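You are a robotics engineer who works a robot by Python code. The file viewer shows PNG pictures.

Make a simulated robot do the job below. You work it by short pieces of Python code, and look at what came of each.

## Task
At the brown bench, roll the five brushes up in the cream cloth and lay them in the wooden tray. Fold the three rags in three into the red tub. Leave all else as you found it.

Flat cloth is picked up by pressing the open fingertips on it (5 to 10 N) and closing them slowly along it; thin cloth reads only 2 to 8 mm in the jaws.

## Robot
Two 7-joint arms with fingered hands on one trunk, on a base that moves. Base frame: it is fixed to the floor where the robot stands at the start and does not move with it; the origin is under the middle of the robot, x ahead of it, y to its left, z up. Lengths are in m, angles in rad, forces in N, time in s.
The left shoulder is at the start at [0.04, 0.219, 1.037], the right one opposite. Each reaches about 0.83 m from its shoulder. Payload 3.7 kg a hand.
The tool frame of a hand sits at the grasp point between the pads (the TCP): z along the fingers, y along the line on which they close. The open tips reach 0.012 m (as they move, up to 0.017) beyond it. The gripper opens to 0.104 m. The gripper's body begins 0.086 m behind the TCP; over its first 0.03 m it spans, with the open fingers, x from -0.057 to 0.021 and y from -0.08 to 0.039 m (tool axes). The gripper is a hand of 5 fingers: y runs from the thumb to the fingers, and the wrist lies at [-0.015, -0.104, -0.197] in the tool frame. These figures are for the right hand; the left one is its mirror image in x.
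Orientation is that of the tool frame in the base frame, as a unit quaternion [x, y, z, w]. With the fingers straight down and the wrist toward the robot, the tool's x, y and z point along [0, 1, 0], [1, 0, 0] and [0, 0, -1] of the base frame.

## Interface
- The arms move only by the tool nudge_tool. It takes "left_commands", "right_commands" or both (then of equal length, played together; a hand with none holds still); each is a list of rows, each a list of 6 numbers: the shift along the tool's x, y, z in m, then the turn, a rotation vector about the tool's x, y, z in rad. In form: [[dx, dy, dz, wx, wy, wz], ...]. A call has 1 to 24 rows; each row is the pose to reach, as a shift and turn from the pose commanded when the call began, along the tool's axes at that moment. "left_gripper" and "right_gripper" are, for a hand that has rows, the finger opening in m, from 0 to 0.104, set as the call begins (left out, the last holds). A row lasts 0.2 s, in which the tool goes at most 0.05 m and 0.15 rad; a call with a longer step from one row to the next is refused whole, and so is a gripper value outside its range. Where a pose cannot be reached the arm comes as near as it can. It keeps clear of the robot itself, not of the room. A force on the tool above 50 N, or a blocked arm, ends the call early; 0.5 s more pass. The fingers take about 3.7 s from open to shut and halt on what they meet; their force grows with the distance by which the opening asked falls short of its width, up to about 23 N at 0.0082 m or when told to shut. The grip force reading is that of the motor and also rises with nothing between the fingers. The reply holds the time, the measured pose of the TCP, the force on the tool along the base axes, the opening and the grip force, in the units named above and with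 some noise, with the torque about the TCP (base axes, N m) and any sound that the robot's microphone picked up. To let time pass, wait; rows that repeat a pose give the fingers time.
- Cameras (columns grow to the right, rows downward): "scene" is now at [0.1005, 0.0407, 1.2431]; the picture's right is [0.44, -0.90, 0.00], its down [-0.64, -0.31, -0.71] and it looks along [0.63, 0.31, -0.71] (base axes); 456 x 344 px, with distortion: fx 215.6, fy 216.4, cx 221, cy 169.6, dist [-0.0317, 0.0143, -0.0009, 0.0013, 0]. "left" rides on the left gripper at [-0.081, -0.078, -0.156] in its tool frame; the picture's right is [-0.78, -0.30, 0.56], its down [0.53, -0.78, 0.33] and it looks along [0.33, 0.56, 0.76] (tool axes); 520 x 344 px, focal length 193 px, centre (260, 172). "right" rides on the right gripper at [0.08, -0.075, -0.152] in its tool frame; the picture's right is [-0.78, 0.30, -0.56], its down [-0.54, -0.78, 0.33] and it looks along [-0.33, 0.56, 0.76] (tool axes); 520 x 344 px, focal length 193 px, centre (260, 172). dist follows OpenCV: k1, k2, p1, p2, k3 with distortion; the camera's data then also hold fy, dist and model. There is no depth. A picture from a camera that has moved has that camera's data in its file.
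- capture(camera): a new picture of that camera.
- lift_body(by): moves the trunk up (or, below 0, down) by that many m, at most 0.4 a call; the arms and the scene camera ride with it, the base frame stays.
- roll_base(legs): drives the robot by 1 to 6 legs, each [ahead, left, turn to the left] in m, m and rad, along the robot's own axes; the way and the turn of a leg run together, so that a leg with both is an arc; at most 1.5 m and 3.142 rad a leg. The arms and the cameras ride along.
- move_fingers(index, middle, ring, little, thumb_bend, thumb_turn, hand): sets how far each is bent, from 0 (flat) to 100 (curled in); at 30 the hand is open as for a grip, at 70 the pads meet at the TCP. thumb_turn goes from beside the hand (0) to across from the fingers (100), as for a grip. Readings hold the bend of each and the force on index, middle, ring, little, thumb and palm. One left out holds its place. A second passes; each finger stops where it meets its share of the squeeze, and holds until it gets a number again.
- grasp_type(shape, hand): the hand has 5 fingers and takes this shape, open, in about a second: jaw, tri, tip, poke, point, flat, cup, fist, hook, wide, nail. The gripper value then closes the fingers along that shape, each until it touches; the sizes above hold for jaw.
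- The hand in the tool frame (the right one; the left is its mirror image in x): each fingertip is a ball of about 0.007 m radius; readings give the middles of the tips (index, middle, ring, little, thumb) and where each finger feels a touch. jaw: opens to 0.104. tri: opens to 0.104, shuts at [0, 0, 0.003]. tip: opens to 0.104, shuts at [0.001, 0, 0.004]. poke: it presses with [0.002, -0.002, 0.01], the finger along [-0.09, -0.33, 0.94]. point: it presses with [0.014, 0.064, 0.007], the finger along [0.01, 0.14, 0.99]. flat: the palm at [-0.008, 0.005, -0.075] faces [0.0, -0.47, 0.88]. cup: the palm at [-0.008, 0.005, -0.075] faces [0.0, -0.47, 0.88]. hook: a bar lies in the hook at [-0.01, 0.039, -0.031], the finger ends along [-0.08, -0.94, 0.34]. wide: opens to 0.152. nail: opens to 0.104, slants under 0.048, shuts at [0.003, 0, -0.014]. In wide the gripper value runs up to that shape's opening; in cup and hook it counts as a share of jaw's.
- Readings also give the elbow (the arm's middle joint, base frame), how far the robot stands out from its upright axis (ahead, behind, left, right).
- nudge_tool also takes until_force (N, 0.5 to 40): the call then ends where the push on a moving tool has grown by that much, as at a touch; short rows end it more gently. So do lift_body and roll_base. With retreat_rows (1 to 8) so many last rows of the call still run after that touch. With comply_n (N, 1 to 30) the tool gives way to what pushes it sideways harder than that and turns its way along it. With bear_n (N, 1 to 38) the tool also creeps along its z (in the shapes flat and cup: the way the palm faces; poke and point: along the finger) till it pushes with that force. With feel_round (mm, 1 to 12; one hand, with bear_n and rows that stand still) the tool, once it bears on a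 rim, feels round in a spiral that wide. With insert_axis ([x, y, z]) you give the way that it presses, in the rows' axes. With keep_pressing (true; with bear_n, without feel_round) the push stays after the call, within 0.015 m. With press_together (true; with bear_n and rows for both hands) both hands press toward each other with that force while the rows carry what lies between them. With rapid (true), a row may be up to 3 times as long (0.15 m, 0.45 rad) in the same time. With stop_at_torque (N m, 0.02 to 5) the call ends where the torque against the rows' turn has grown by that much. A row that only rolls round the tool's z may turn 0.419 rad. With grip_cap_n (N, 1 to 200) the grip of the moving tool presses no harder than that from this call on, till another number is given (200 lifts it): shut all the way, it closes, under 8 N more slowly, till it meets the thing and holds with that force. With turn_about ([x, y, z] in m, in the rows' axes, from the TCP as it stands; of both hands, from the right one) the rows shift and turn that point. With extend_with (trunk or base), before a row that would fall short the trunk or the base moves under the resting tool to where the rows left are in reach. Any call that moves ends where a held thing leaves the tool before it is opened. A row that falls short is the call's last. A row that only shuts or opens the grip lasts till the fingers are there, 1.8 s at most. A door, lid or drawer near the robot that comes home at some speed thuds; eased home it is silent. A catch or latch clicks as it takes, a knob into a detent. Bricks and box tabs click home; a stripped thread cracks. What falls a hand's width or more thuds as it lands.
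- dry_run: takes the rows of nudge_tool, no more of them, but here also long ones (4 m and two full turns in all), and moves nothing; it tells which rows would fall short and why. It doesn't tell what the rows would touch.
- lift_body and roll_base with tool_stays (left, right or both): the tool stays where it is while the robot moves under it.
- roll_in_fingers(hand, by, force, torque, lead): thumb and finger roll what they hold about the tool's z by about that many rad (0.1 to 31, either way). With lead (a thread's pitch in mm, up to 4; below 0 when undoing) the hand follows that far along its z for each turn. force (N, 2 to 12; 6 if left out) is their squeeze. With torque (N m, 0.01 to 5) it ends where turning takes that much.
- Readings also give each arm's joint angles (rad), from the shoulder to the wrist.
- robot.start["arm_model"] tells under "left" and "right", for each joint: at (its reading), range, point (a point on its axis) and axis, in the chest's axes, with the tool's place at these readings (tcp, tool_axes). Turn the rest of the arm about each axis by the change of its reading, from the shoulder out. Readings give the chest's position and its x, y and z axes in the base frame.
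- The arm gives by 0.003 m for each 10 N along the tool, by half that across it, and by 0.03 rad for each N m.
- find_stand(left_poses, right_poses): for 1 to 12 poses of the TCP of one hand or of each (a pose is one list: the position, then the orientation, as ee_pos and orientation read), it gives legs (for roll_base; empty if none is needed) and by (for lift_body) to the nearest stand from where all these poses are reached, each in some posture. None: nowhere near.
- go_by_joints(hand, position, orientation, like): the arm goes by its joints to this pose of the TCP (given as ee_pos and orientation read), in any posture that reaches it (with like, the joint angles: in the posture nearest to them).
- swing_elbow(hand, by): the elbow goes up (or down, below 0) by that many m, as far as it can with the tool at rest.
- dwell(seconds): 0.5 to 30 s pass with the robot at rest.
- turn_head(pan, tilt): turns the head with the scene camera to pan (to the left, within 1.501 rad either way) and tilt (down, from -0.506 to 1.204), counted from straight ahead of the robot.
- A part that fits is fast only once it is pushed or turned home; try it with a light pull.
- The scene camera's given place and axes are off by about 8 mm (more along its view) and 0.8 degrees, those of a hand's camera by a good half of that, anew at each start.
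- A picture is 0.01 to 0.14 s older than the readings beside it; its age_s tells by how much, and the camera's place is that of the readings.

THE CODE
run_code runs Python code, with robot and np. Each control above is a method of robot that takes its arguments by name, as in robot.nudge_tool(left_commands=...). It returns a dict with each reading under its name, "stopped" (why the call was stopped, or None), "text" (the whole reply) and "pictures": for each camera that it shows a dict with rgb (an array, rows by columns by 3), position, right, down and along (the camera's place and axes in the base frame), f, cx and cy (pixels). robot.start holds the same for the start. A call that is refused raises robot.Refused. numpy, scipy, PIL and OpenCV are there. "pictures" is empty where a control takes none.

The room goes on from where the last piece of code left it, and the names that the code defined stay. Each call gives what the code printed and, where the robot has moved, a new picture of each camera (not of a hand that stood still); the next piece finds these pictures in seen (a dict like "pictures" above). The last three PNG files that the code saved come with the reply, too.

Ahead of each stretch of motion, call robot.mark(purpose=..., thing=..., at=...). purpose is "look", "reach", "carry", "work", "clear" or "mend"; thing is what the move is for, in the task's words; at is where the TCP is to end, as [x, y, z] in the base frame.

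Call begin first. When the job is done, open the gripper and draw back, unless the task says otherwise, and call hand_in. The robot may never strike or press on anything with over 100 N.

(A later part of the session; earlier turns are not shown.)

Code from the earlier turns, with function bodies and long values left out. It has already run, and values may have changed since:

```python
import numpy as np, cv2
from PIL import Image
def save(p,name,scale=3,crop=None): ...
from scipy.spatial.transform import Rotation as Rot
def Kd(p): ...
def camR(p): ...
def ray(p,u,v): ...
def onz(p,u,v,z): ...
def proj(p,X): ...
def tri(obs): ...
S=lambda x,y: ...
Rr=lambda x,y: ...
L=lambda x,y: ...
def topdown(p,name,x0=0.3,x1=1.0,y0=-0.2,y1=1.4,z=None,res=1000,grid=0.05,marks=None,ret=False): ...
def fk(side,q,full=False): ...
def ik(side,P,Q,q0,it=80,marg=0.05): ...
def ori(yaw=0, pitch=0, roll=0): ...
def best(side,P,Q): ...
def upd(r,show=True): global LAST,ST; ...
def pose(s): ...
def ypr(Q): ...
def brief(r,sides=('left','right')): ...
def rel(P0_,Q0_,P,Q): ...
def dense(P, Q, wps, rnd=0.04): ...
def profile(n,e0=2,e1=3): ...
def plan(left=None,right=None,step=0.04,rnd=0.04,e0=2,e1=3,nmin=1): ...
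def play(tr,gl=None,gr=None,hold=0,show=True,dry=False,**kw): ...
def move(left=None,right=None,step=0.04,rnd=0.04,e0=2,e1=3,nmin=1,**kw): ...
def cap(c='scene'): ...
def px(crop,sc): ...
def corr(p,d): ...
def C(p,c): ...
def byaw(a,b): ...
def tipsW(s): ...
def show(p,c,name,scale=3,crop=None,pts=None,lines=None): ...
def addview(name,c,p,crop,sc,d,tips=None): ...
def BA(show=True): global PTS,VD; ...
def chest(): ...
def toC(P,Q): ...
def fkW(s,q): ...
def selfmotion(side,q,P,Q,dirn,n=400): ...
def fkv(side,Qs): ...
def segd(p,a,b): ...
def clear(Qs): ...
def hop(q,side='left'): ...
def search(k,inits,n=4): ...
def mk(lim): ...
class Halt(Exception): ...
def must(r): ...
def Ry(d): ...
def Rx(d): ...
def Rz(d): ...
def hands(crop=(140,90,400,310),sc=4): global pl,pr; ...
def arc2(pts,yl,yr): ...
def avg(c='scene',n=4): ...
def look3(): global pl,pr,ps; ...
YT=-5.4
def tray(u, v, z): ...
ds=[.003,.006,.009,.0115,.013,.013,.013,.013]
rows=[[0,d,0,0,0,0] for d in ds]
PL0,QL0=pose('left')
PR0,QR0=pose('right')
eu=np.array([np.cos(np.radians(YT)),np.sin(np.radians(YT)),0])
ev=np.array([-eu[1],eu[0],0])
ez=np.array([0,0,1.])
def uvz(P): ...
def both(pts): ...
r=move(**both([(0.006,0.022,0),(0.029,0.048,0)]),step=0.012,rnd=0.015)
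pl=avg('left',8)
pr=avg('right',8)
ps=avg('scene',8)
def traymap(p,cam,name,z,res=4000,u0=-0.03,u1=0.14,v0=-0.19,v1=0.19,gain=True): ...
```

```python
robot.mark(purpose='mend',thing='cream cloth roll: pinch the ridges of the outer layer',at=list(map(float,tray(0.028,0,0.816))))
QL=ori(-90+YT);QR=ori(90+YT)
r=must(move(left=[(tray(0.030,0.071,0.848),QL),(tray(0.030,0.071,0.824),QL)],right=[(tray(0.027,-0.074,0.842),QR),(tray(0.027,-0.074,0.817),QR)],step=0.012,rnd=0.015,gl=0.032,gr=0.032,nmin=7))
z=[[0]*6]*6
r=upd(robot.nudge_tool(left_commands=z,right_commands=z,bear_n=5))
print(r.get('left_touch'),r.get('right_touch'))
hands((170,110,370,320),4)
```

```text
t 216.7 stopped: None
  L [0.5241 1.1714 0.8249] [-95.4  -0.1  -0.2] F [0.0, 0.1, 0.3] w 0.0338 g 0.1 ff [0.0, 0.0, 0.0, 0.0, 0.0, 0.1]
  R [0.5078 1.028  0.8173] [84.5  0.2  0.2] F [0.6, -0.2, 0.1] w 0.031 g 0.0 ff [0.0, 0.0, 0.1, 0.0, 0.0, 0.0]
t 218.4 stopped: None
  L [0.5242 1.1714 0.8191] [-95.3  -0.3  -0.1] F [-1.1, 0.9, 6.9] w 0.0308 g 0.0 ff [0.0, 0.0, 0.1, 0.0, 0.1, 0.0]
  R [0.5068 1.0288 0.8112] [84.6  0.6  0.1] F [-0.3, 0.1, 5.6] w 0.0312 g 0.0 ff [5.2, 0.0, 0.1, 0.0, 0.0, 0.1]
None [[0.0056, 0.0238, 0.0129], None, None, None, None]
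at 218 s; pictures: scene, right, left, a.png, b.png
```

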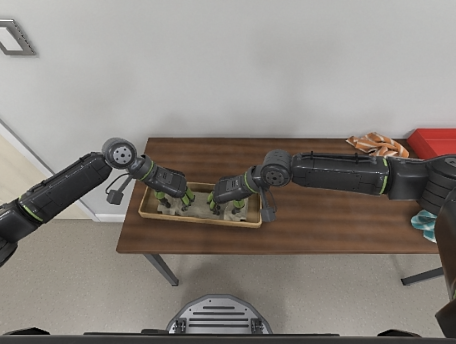

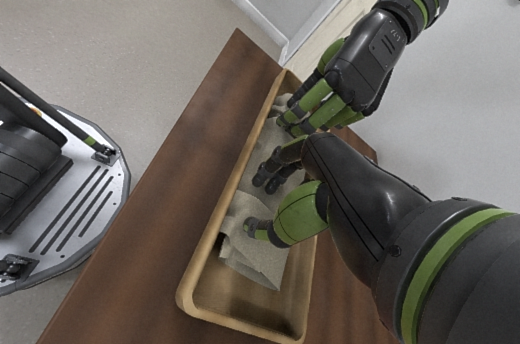

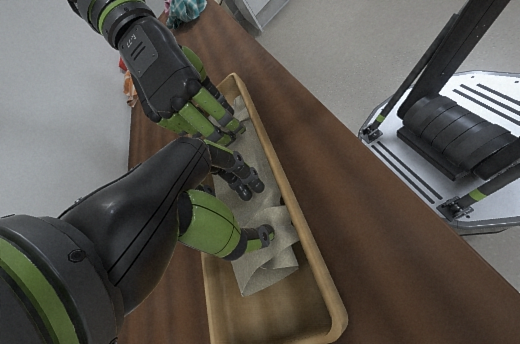

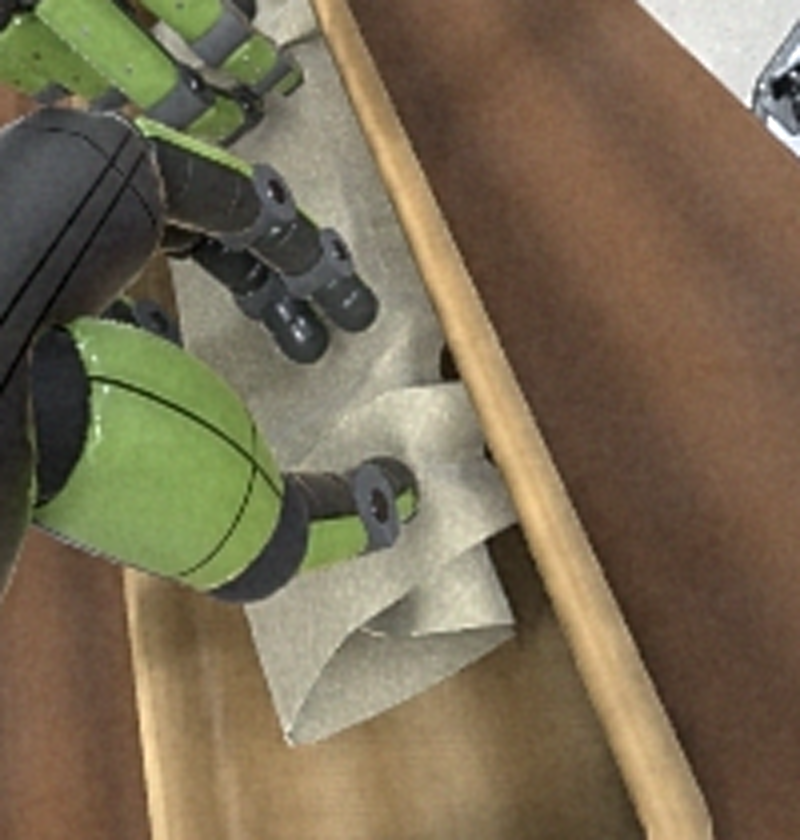

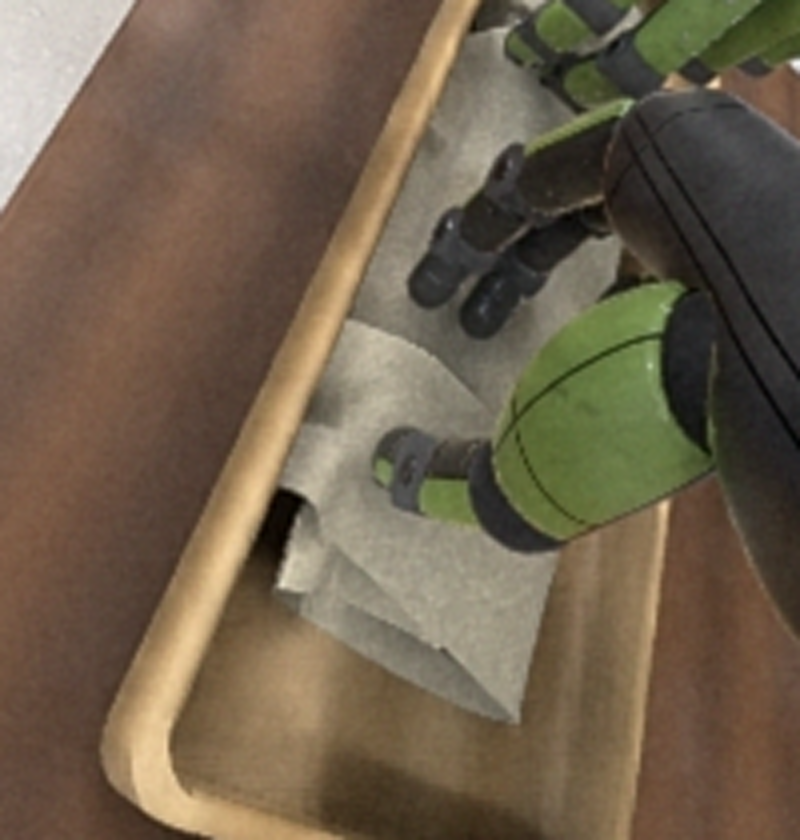

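```python
ds=[.003,.006,.009,.0115,.013,.014,.014,.014,.014]
rows=[[0,d,0,0,0,0] for d in ds]
r=upd(robot.nudge_tool(left_commands=rows,right_commands=rows,left_gripper=0,right_gripper=0,bear_n=5,grip_cap_n=15))
print(r['left_bend'],r['right_bend'],r['left_fingertips'],r['right_fingertips'])
p1=cap('left');p2=cap('right')
PL0,QL0=pose('left');PR0,QR0=pose('right');print(uvz(PL0),uvz(PR0))
robot.mark(purpose='mend',thing='cream cloth roll: lift the outer layer to gather the brushes',at=list(map(float,tray(0.034,0,0.84))))
r=move(**both([(0.004,0.022,0)]),step=0.007,rnd=0.015,e1=2)
p3=cap('left');p4=cap('right')
show(p1,'left','a1.png',4,(200,140,340,310));show(p3,'left','a2.png',4,(200,140,340,310));show(p2,'right','b1.png',4,(180,140,320,310));show(p4,'right','b2.png',4,(180,140,320,310))
def cat(names,out):
    Image.fromarray(np.concatenate([np.array(Image.open(n).convert('RGB')) for n in names],1)).save(out)
cat(['a1.png','a2.png'],'a.png');cat(['b1.png','b2.png'],'b.png')
import os
for n in ['a1.png','a2.png','b1.png','b2.png']: os.remove(n)
```

```text
t 220.7 stopped: None
  L [0.5231 1.1572 0.8186] [-95.3  -0.2  -0.1] F [0.2, 1.2, 4.8] w 0.0 g 12.2 ff [0.1, 0.0, 0.1, 0.0, 1.1, 0.0]
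  R [0.5097 1.0417 0.8112] [84.5 -0.   0.1] F [1.1, -0.7, 4.0] w 0.0 g 15.4 ff [0.0, 0.1, 0.0, 0.0, 0.0, 0.0]
[71.0, 72.0, 99.0, 100.0, 66.0, 100.0] [71.0, 71.0, 97.0, 98.0, 70.0, 100.0] [[-0.0094, 0.0002, 0.0028], [0.0084, 0.0003, 0.0025], [0.0248, -0.0061, -0.0611], [0.0362, -0.0068, -0.0668], [0.0004, -0.0115, 0.003]] [[0.0083, 0.0008, 0.0043], [-0.007, 0.0003, 0.0033], [-0.0244, -0.0069, -0.0584], [-0.0359, -0.0079, -0.0652], [0.0013, -0.0038, 0.0031]]
[0.0299 0.0563 0.8186] [ 0.0275 -0.06    0.8112]
t 222.8 stopped: None
  L [0.5269 1.1571 0.8389] [-95.3  -0.1  -0.2] F [0.1, 0.1, 0.1] w 0.0 g 14.7 ff [0.0, 0.0, 0.1, 0.0, 0.0, 0.0]
  R [0.5133 1.0416 0.8349] [84.6 -0.   0.2] F [0.8, -0.2, 0.1] w 0.0 g 2.8 ff [0.0, 0.1, 0.0, 0.0, 0.0, 0.1]
at 224 s; pictures: scene, right, left, a.png, b.png
```

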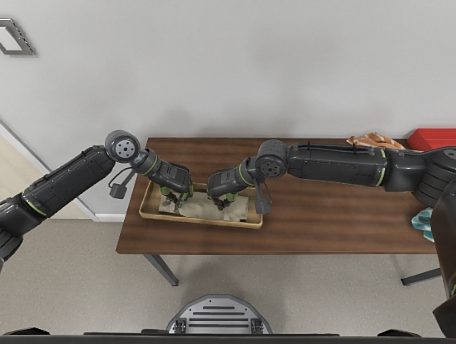

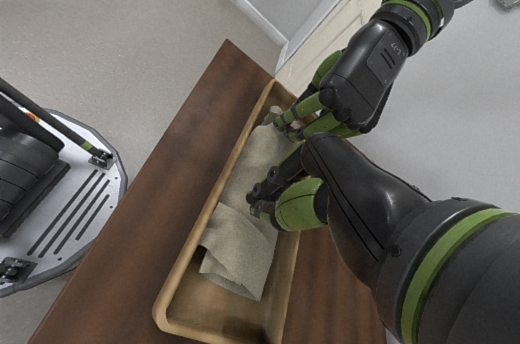

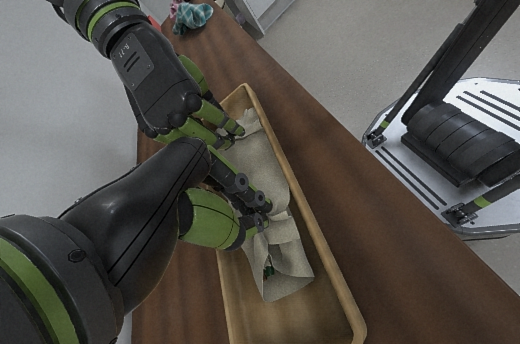

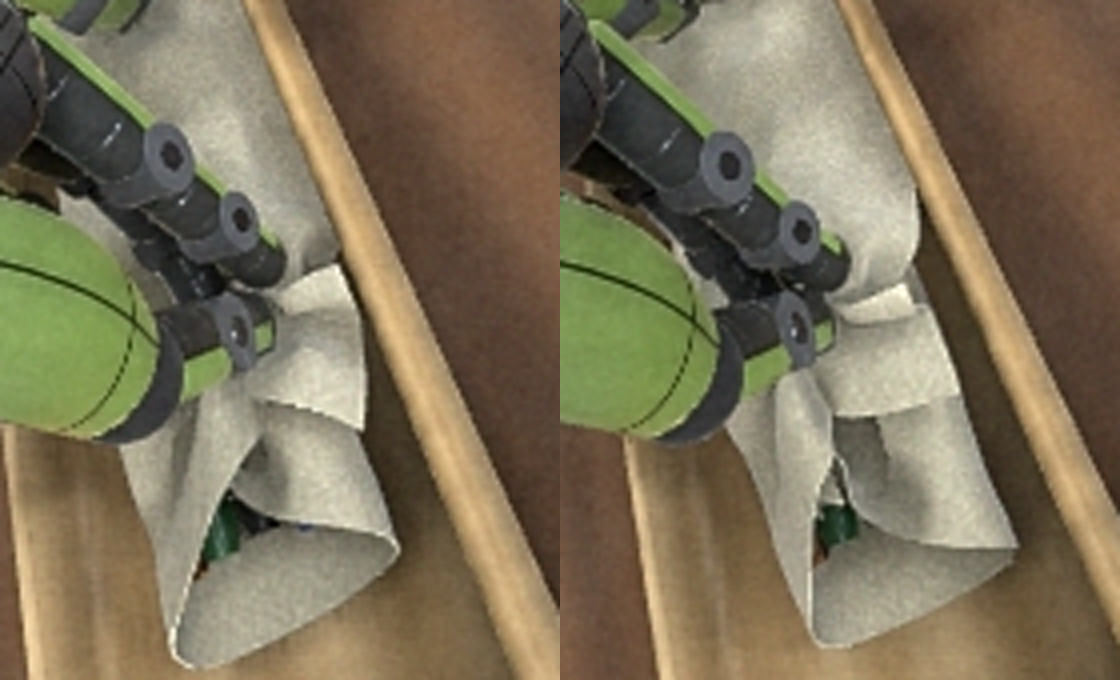

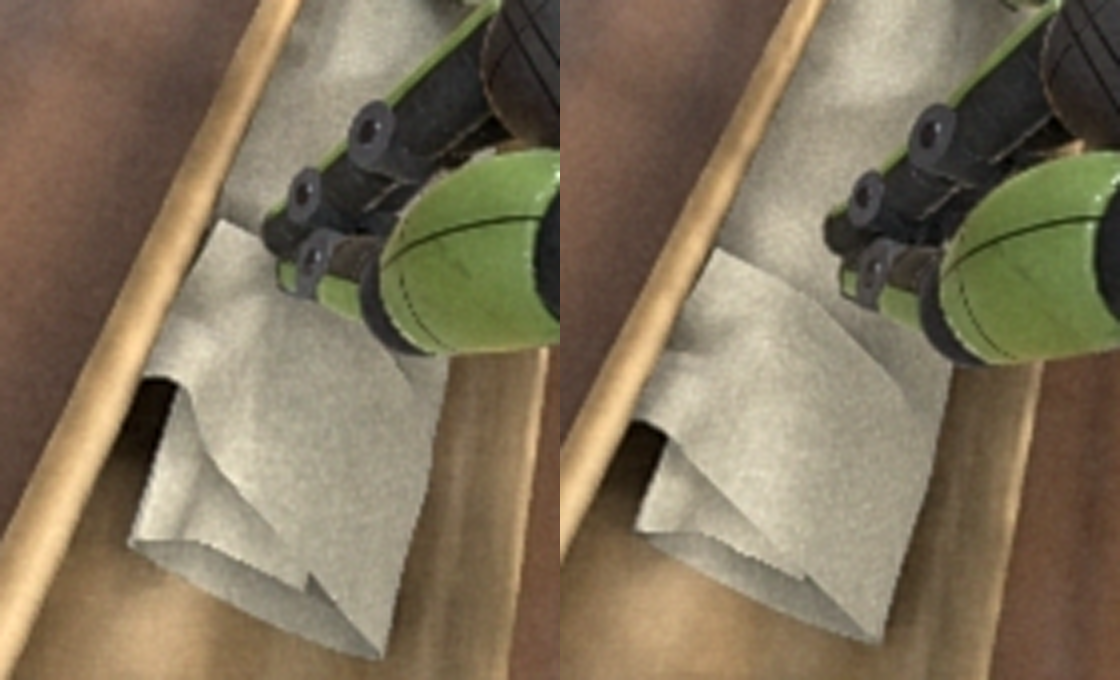

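```python
pl=avg('left',8);pr=avg('right',8);ps=avg('scene',8)
show(pl,'left','a.png',8,(225,190,335,310));show(pr,'right','b.png',9,(215,90,315,190));show(ps,'scene','c.png',8,(130,160,280,240))
```

```text
at 224 s; pictures: a.png, b.png, c.png
```

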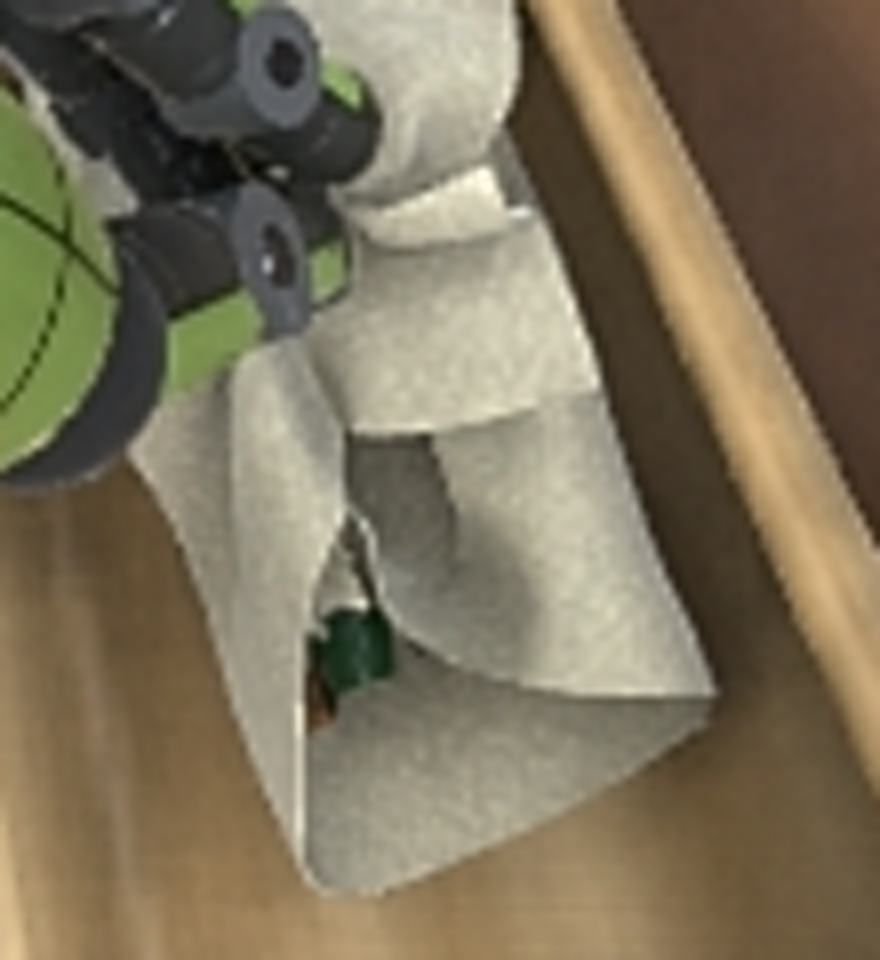

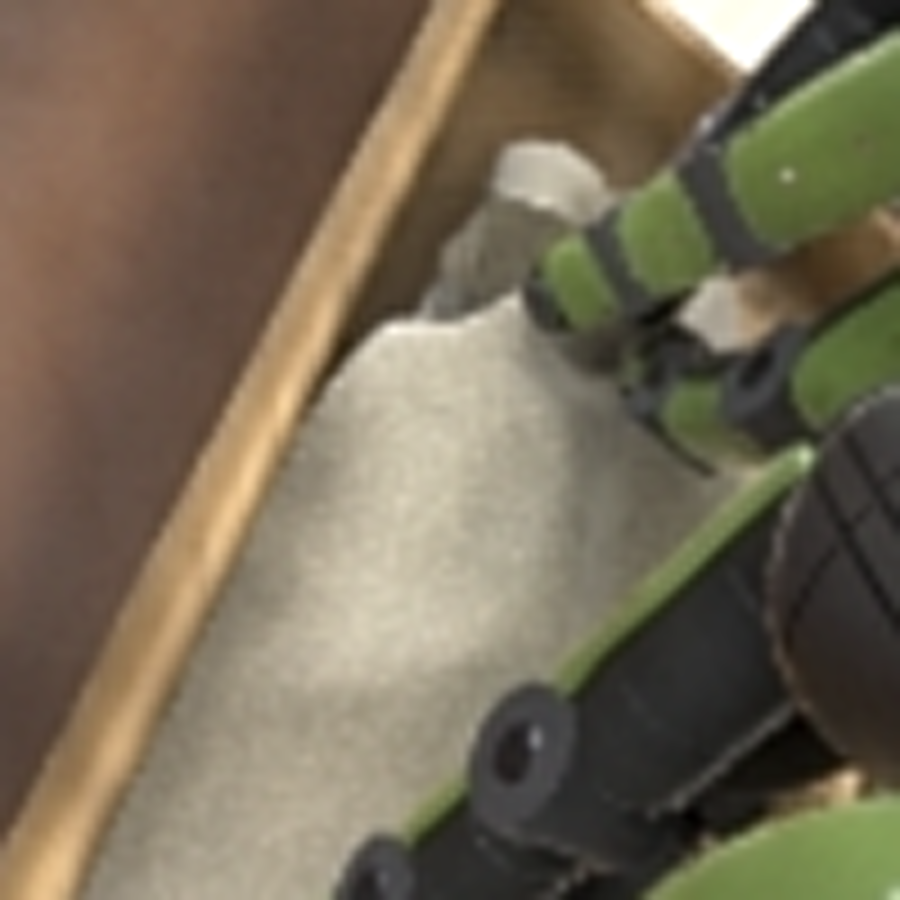

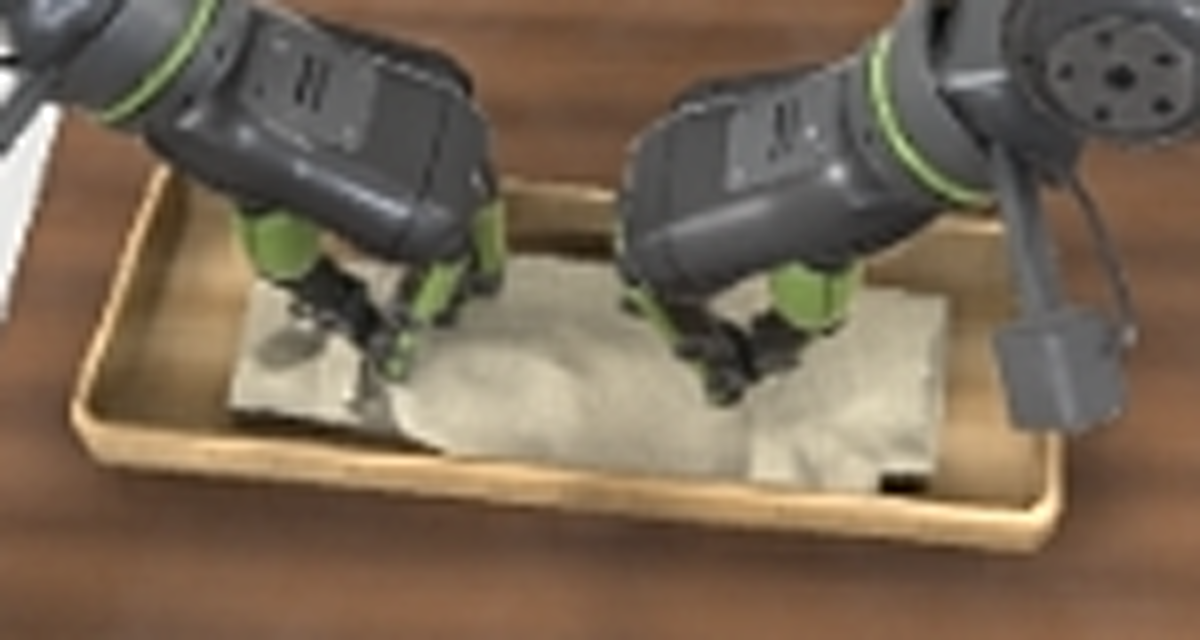

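```python
QRh=ori(YT,40)
tgtR=tray(-0.035,-0.035,0.875)
tr=plan(left=[(PL0+0.022*eu+0.042*ez,QL0)],right=[(tray(0.02,-0.075,0.87),ori(70)),(tray(-0.02,-0.06,0.885),ori(25,20)),(tgtR,QRh)],step=0.035,rnd=0.03)
print(len(tr['left']))
play(tr,dry=True)
```

```text
19
19 rows; dry: every row is in reach
left fingertips at the last pose, as now bent (base frame): [[0.535, 1.158, 0.858], [0.555, 1.155, 0.858], [0.57, 1.157, 0.926], [0.582, 1.157, 0.931], [0.546, 1.167, 0.858]]
right fingertips at the last pose, as now bent (base frame): [[0.454, 1.081, 0.872], [0.453, 1.062, 0.873], [0.405, 1.051, 0.914], [0.399, 1.041, 0.918], [0.446, 1.073, 0.869]]
at 224 s; pictures: scene
```

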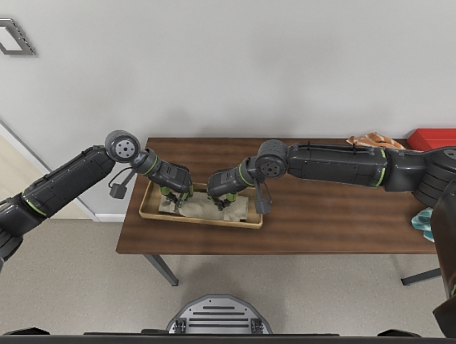

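```python
robot.mark(purpose='mend',thing='cream cloth roll: raise the hem and bring the right hand to it',at=list(map(float,tgtR)))
QRh=ori(YT+8,30)
tr=plan(left=[(PL0+0.022*eu+0.042*ez,QL0)],right=[(tray(0.02,-0.075,0.87),ori(70)),(tray(-0.015,-0.06,0.885),ori(28,15)),(tray(-0.03,-0.035,0.875),QRh)],step=0.04,rnd=0.03)
r=play(tr,gr=0.04)
print(r['right_joint angles'],r['right_elbow'])
pl=avg('left',4);pr=avg('right',4)
show(pl,'left','a.png',5,(180,110,370,320));show(pr,'right','b.png',4,(130,70,400,300))
```

```text
t 227.2 stopped: None
  L [0.5447 1.1551 0.8603] [-95.3  -0.1  -0.2] F [0.0, -0.1, -0.1] w 0.0 g 14.5 ff [0.1, 0.0, 0.1, 0.1, 0.0, 0.0]
  R [0.4543 1.0718 0.875 ] [ 2.6 30.1  0.2] F [0.4, -0.4, 0.2] w 0.0396 g 0.1 ff [0.1, 0.0, 0.1, 0.1, 0.0, 0.1]
[0.609, 0.243, -1.648, 2.241, -0.625, -1.918, 1.374] [0.3381, 0.773, 0.9199]
at 227 s; pictures: scene, right, left, a.png, b.png
```

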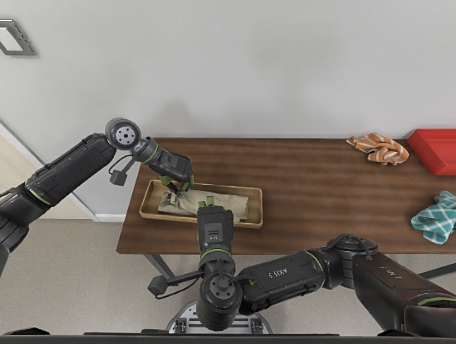

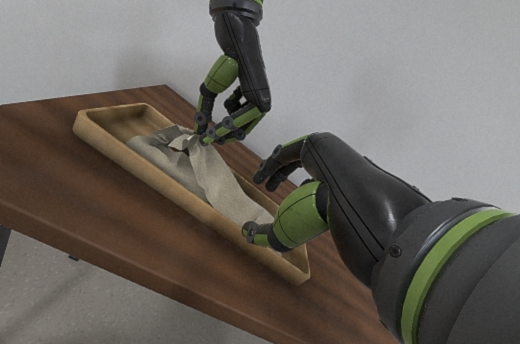

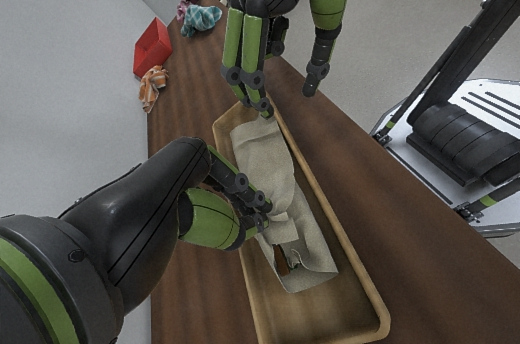

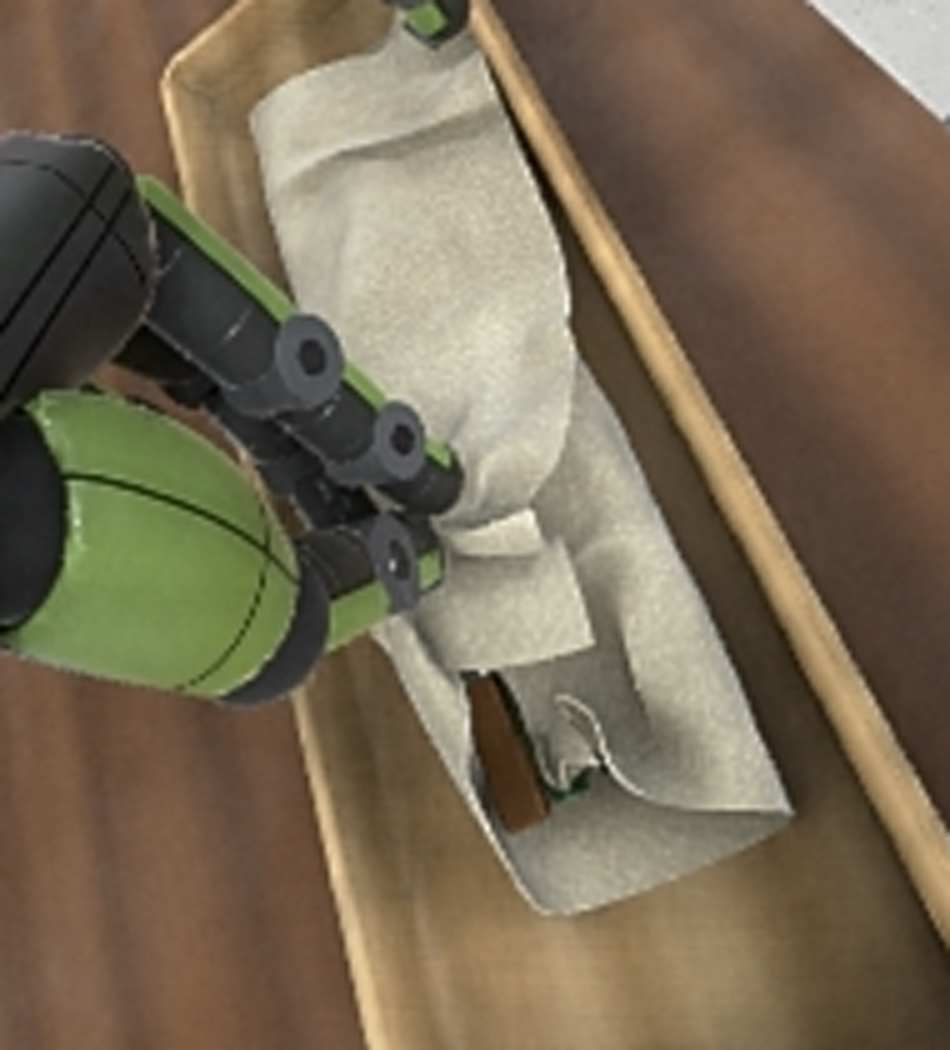

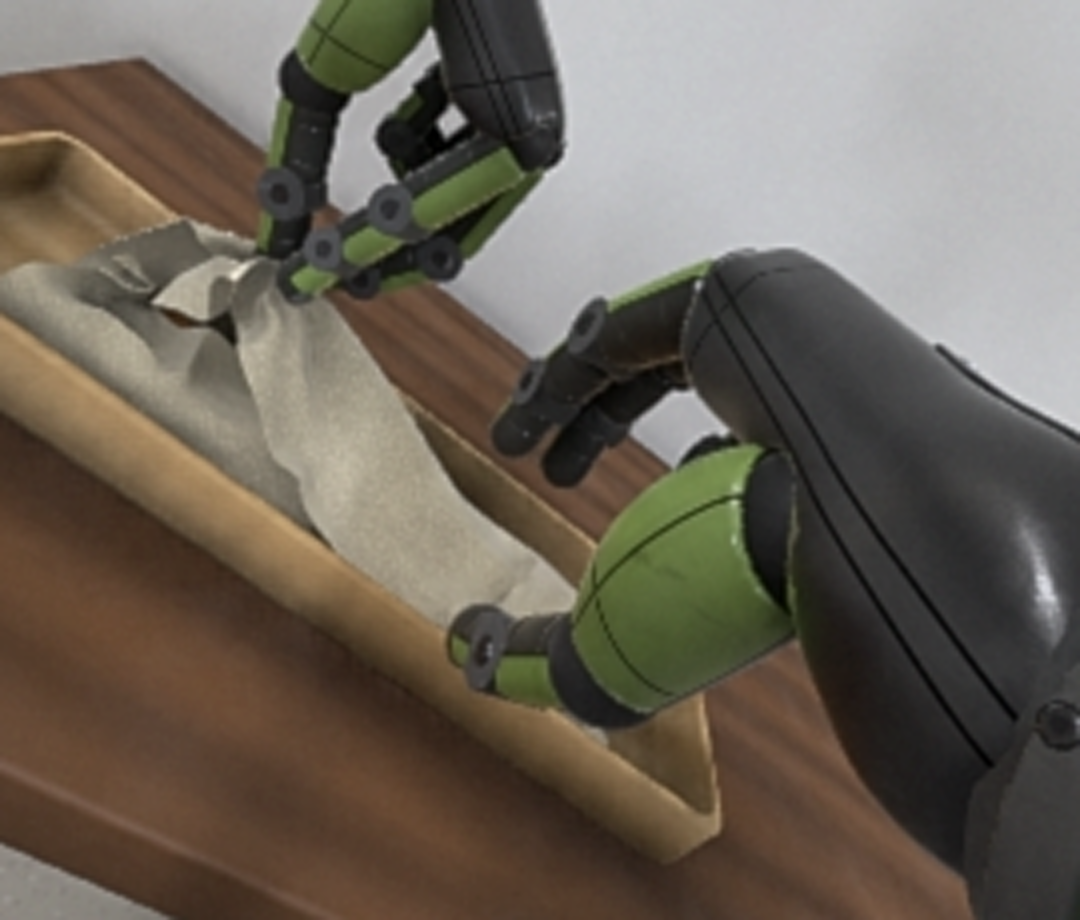

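```python
def curve3(pa,fa,A,pb,fb,B,n=200):
    B=np.array(B,float);t=np.linspace(0,len(B)-1,n);Bs=np.stack([np.interp(t,np.arange(len(B)),B[:,i]) for i in (0,1)],1)
    out=[]
    for a in A:
        best=min((tri([(pa,*fa(*a)),(pb,*fb(*b))]) for b in Bs),key=lambda x:x[1][0])
        out.append(best)
    return out
Cl=C(pl,'left');Cr=C(pr,'right')
fl=px((180,110),5);fr=px((130,70),4)
for X,e in curve3(Cr,fr,[(233,300),(240,350),(255,410),(275,460),(300,482),(308,525)],Cl,fl,[(535,510),(565,450),(577,360),(570,290),(545,200),(510,120),(485,50)]): print(uvz(X).round(4),e)
print(uvz(tri([(Cr,*fr(155,303)),(Cl,*fl(595,645))])[0]),tri([(Cr,*fr(155,303)),(Cl,*fl(595,645))])[1])
print(uvz(pose('left')[0]))
traymap(pl,'left','a.png',0.80,3400);
```

```text
[0.011  0.0615 0.8558] [0.0, 0.0]
[0.0132 0.0525 0.8423] [0.0, 0.0]
[0.0124 0.0388 0.8285] [0.0, 0.0]
[0.0114 0.0248 0.8181] [0.0, 0.0]
[0.0074 0.0147 0.8196] [0.0, 0.0]
[0.0099 0.0038 0.8056] [0.0001, 0.0001]
[0.0366 0.0879 0.8219] [0.0024, 0.0024]
[0.0516 0.0562 0.8603]
at 227 s; pictures: a.png
```

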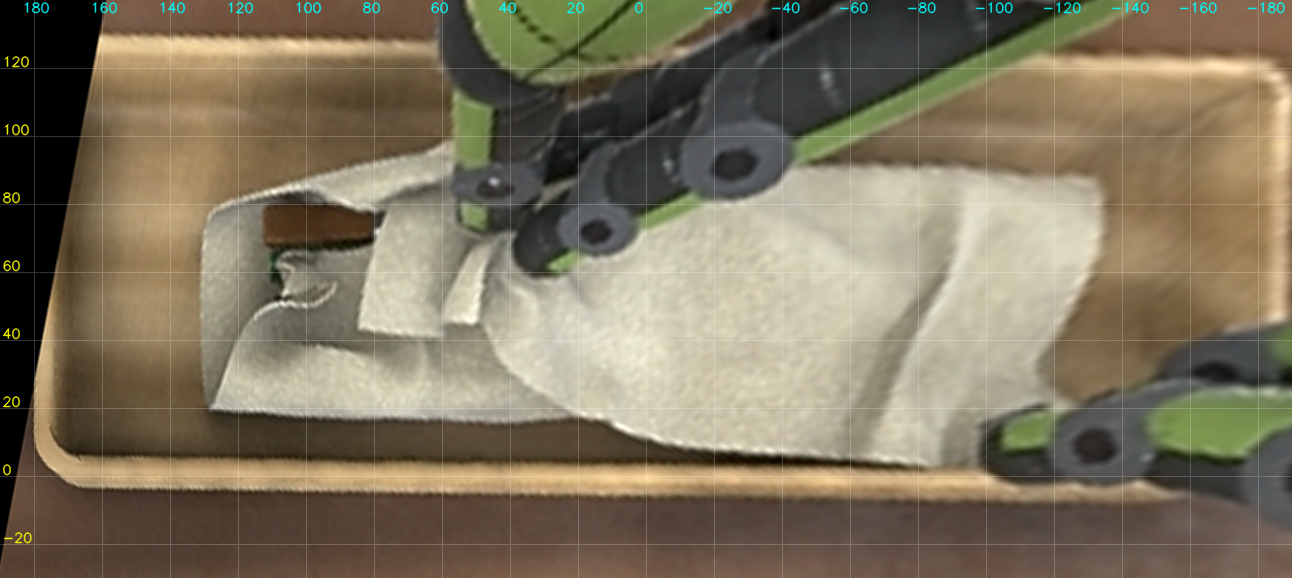

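```python
robot.mark(purpose='mend',thing='cream cloth roll: lift the outer layer to gather the brushes',at=list(map(float,tray(0.05,0.056,0.892))))
r=move(left=[(tray(0.052,0.058,0.892),QL0)],step=0.007)
pl=avg('left',4);pr=avg('right',4)
show(pl,'left','a.png',5,(180,110,370,320));show(pr,'right','b.png',5,(100,70,320,280));traymap(pl,'left','c.png',0.80,3400);
```

```text
t 228.9 stopped: None
  L [0.5453 1.1575 0.8923] [-95.3  -0.2  -0.2] F [0.1, -0.1, -0.3] w 0.0 g 15.2 ff [0.0, 0.1, 0.0, 0.0, 0.0, 0.0]
at 229 s; pictures: scene, left, a.png, b.png, c.png
```

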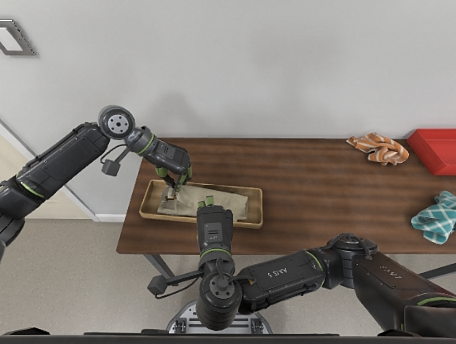

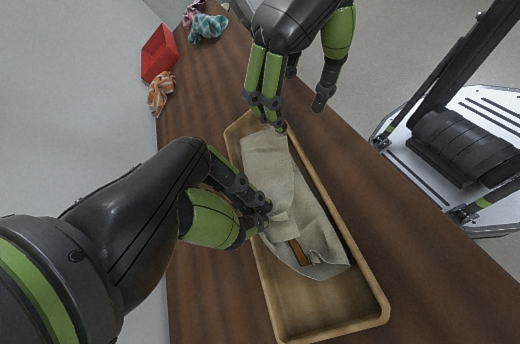

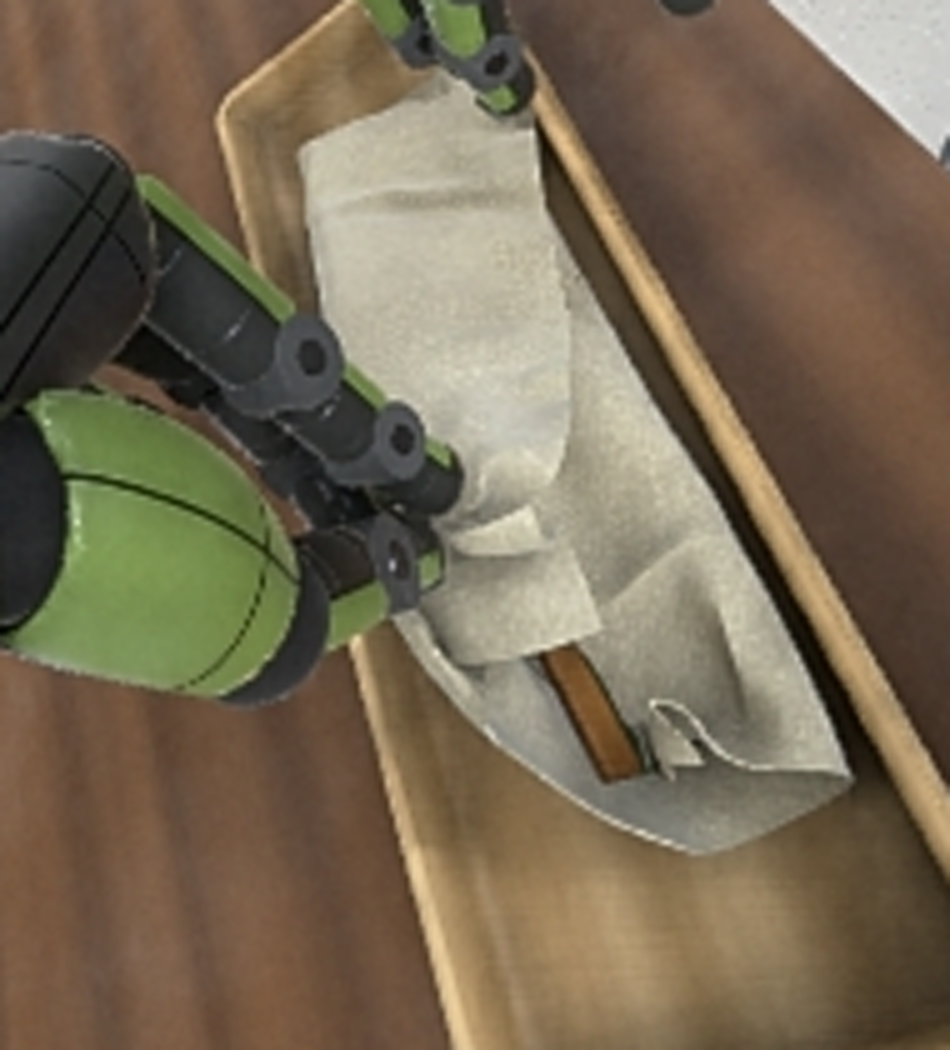

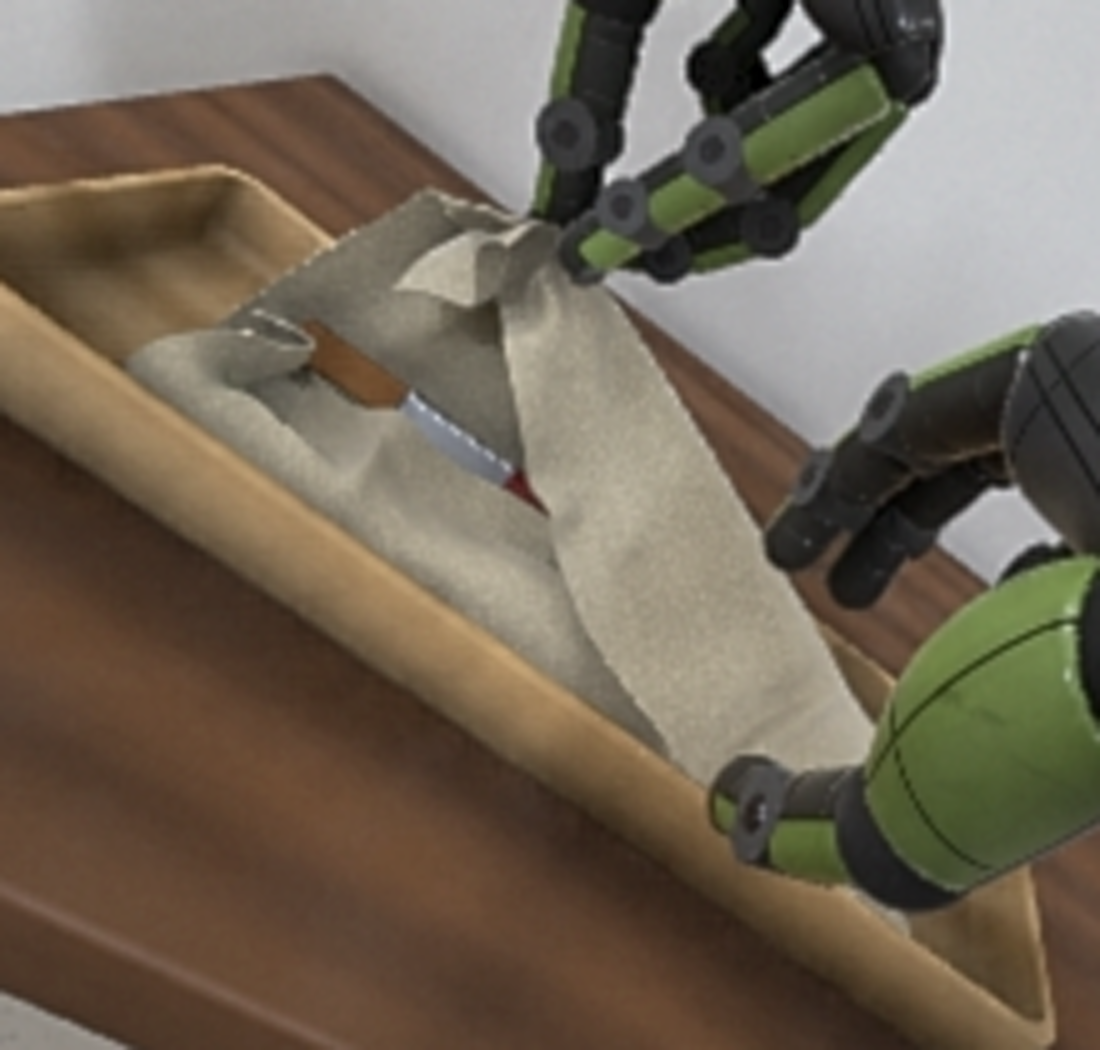

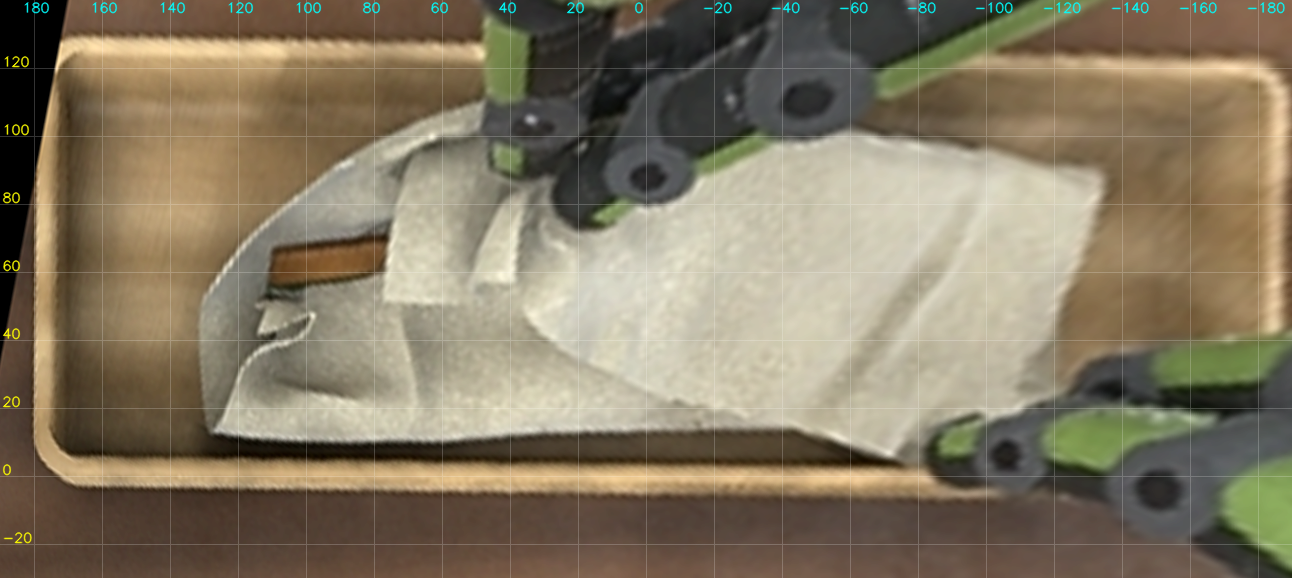

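```python
Cl=C(pl,'left');Cr=C(pr,'right')
fl=px((180,110),5);fr=px((100,70),5)
for X,e in curve3(Cr,fr,[(500,320),(512,390),(525,460),(548,515),(558,575),(590,640),(630,695),(665,750)],Cl,fl,[(535,500),(558,470),(572,410),(570,320),(560,260),(545,205),(537,130)]): print(uvz(X).round(4),e)
for a,b in [((395,289),(598,630)),((305,322),(603,783))]:
    X,e=tri([(Cr,*fr(*a)),(Cl,*fl(*b))]);print(uvz(X),e)
# cross-check of the two arms' frames: left fingertips seen by the right camera
print(tipsW('left'))
show(pr,'right','b.png',5,(100,70,320,280),pts=tipsW('left'))
show(pl,'left','a.png',5,(200,50,390,200),pts=tipsW('right'))
```

```text
[0.0173 0.0594 0.873 ] [0.0, 0.0]
[0.0167 0.0483 0.8608] [0.0, 0.0]
[0.0186 0.0366 0.8464] [0.0001, 0.0001]
[0.0171 0.0242 0.8383] [0.0001, 0.0001]
[0.0186 0.0128 0.8246] [0.0, 0.0]
[ 0.0174 -0.0043  0.8143] [0.0001, 0.0001]
[ 0.0149 -0.0219  0.8089] [0.0001, 0.0001]
[ 0.0144 -0.0396  0.8006] [0.0001, 0.0001]
[0.0347 0.0883 0.8535] [0.0018, 0.0018]
[0.0613 0.1104 0.8151] [0.001, 0.001]
[[0.5358 1.1603 0.8892]
 [0.5547 1.1571 0.8889]
 [0.5712 1.1595 0.9577]
 [0.5829 1.1601 0.9622]
 [0.5467 1.1689 0.8893]]
at 229 s; pictures: b.png, a.png
```

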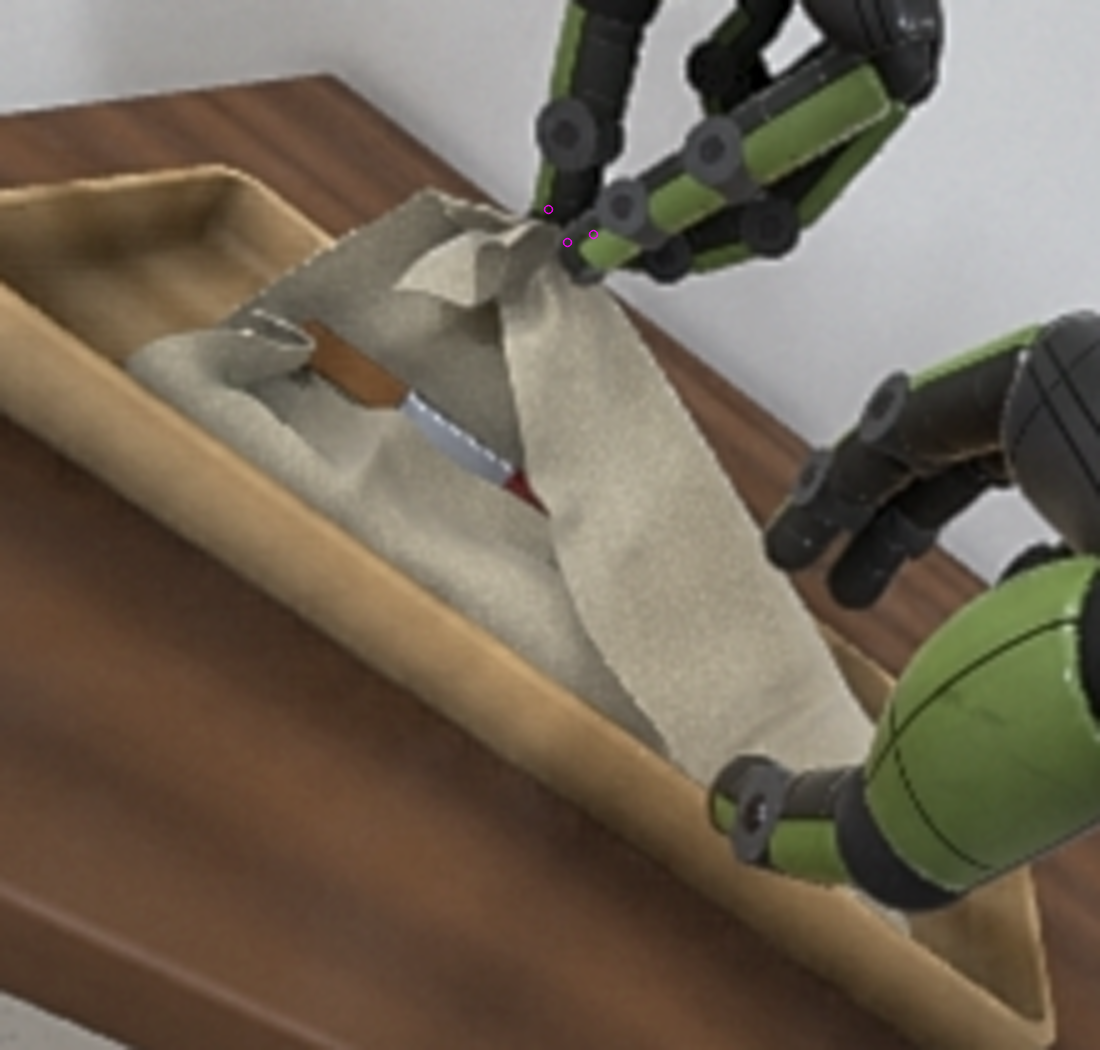

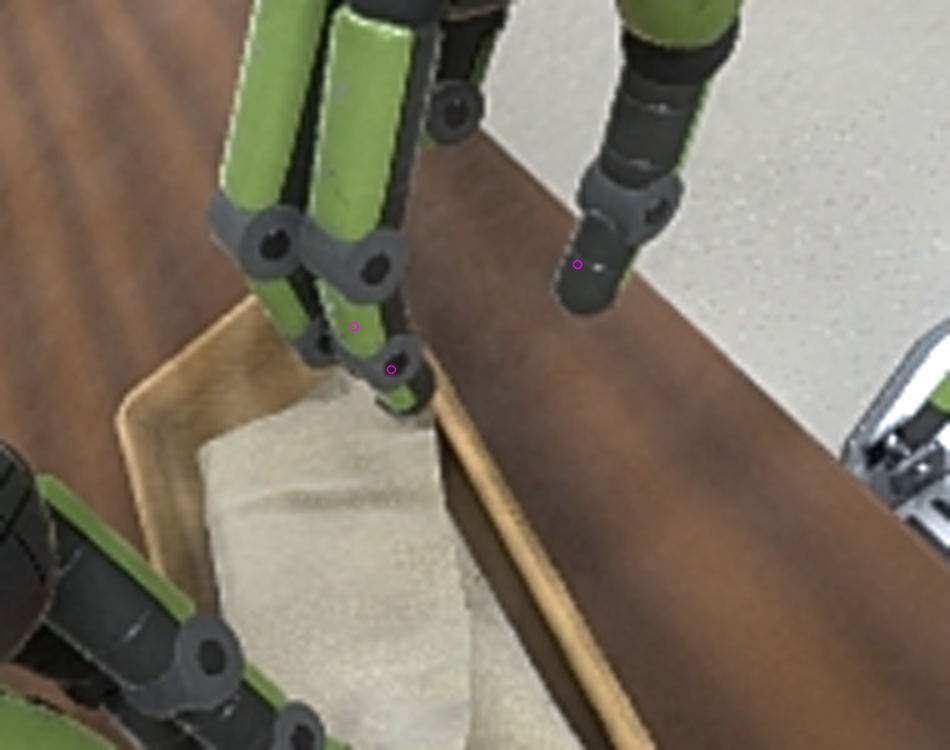

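```python
robot.mark(purpose='mend',thing='cream cloth roll: draw the flap tight over the pile',at=list(map(float,tray(0.0,0.064,0.882))))
Rv=lambda a:Rot.from_rotvec(ev*np.radians(a)).as_matrix()
r=move(left=[(tray(0.028,0.061,0.896),Rv(-8)@QL0),(tray(0.000,0.064,0.884),Rv(-20)@QL0)],right=[(tray(-0.035,-0.075,0.88),ori(YT+12,30))],step=0.011,rnd=0.02)
pl=avg('left',4);pr=avg('right',4)
show(pl,'left','a.png',5,(160,110,370,320));show(pr,'right','b.png',5,(100,70,320,280));traymap(avg('scene',4),'scene','c.png',0.805,3400);
```

```text
t 232.6 stopped: None
  L [0.4943 1.1676 0.8842] [-95.4  -0.4  20.2] F [0.5, -0.7, -0.1] w 0.0 g 14.8 ff [0.0, 0.0, 0.0, 0.0, 0.0, 0.0]
  R [0.4458 1.0323 0.8799] [ 6.7 30.2 -0.3] F [0.8, -0.7, 0.5] w 0.0396 g 0.1 ff [0.0, 0.0, 0.1, 0.0, 0.0, 0.1]
at 233 s; pictures: scene, right, left, a.png, b.png, c.png
```

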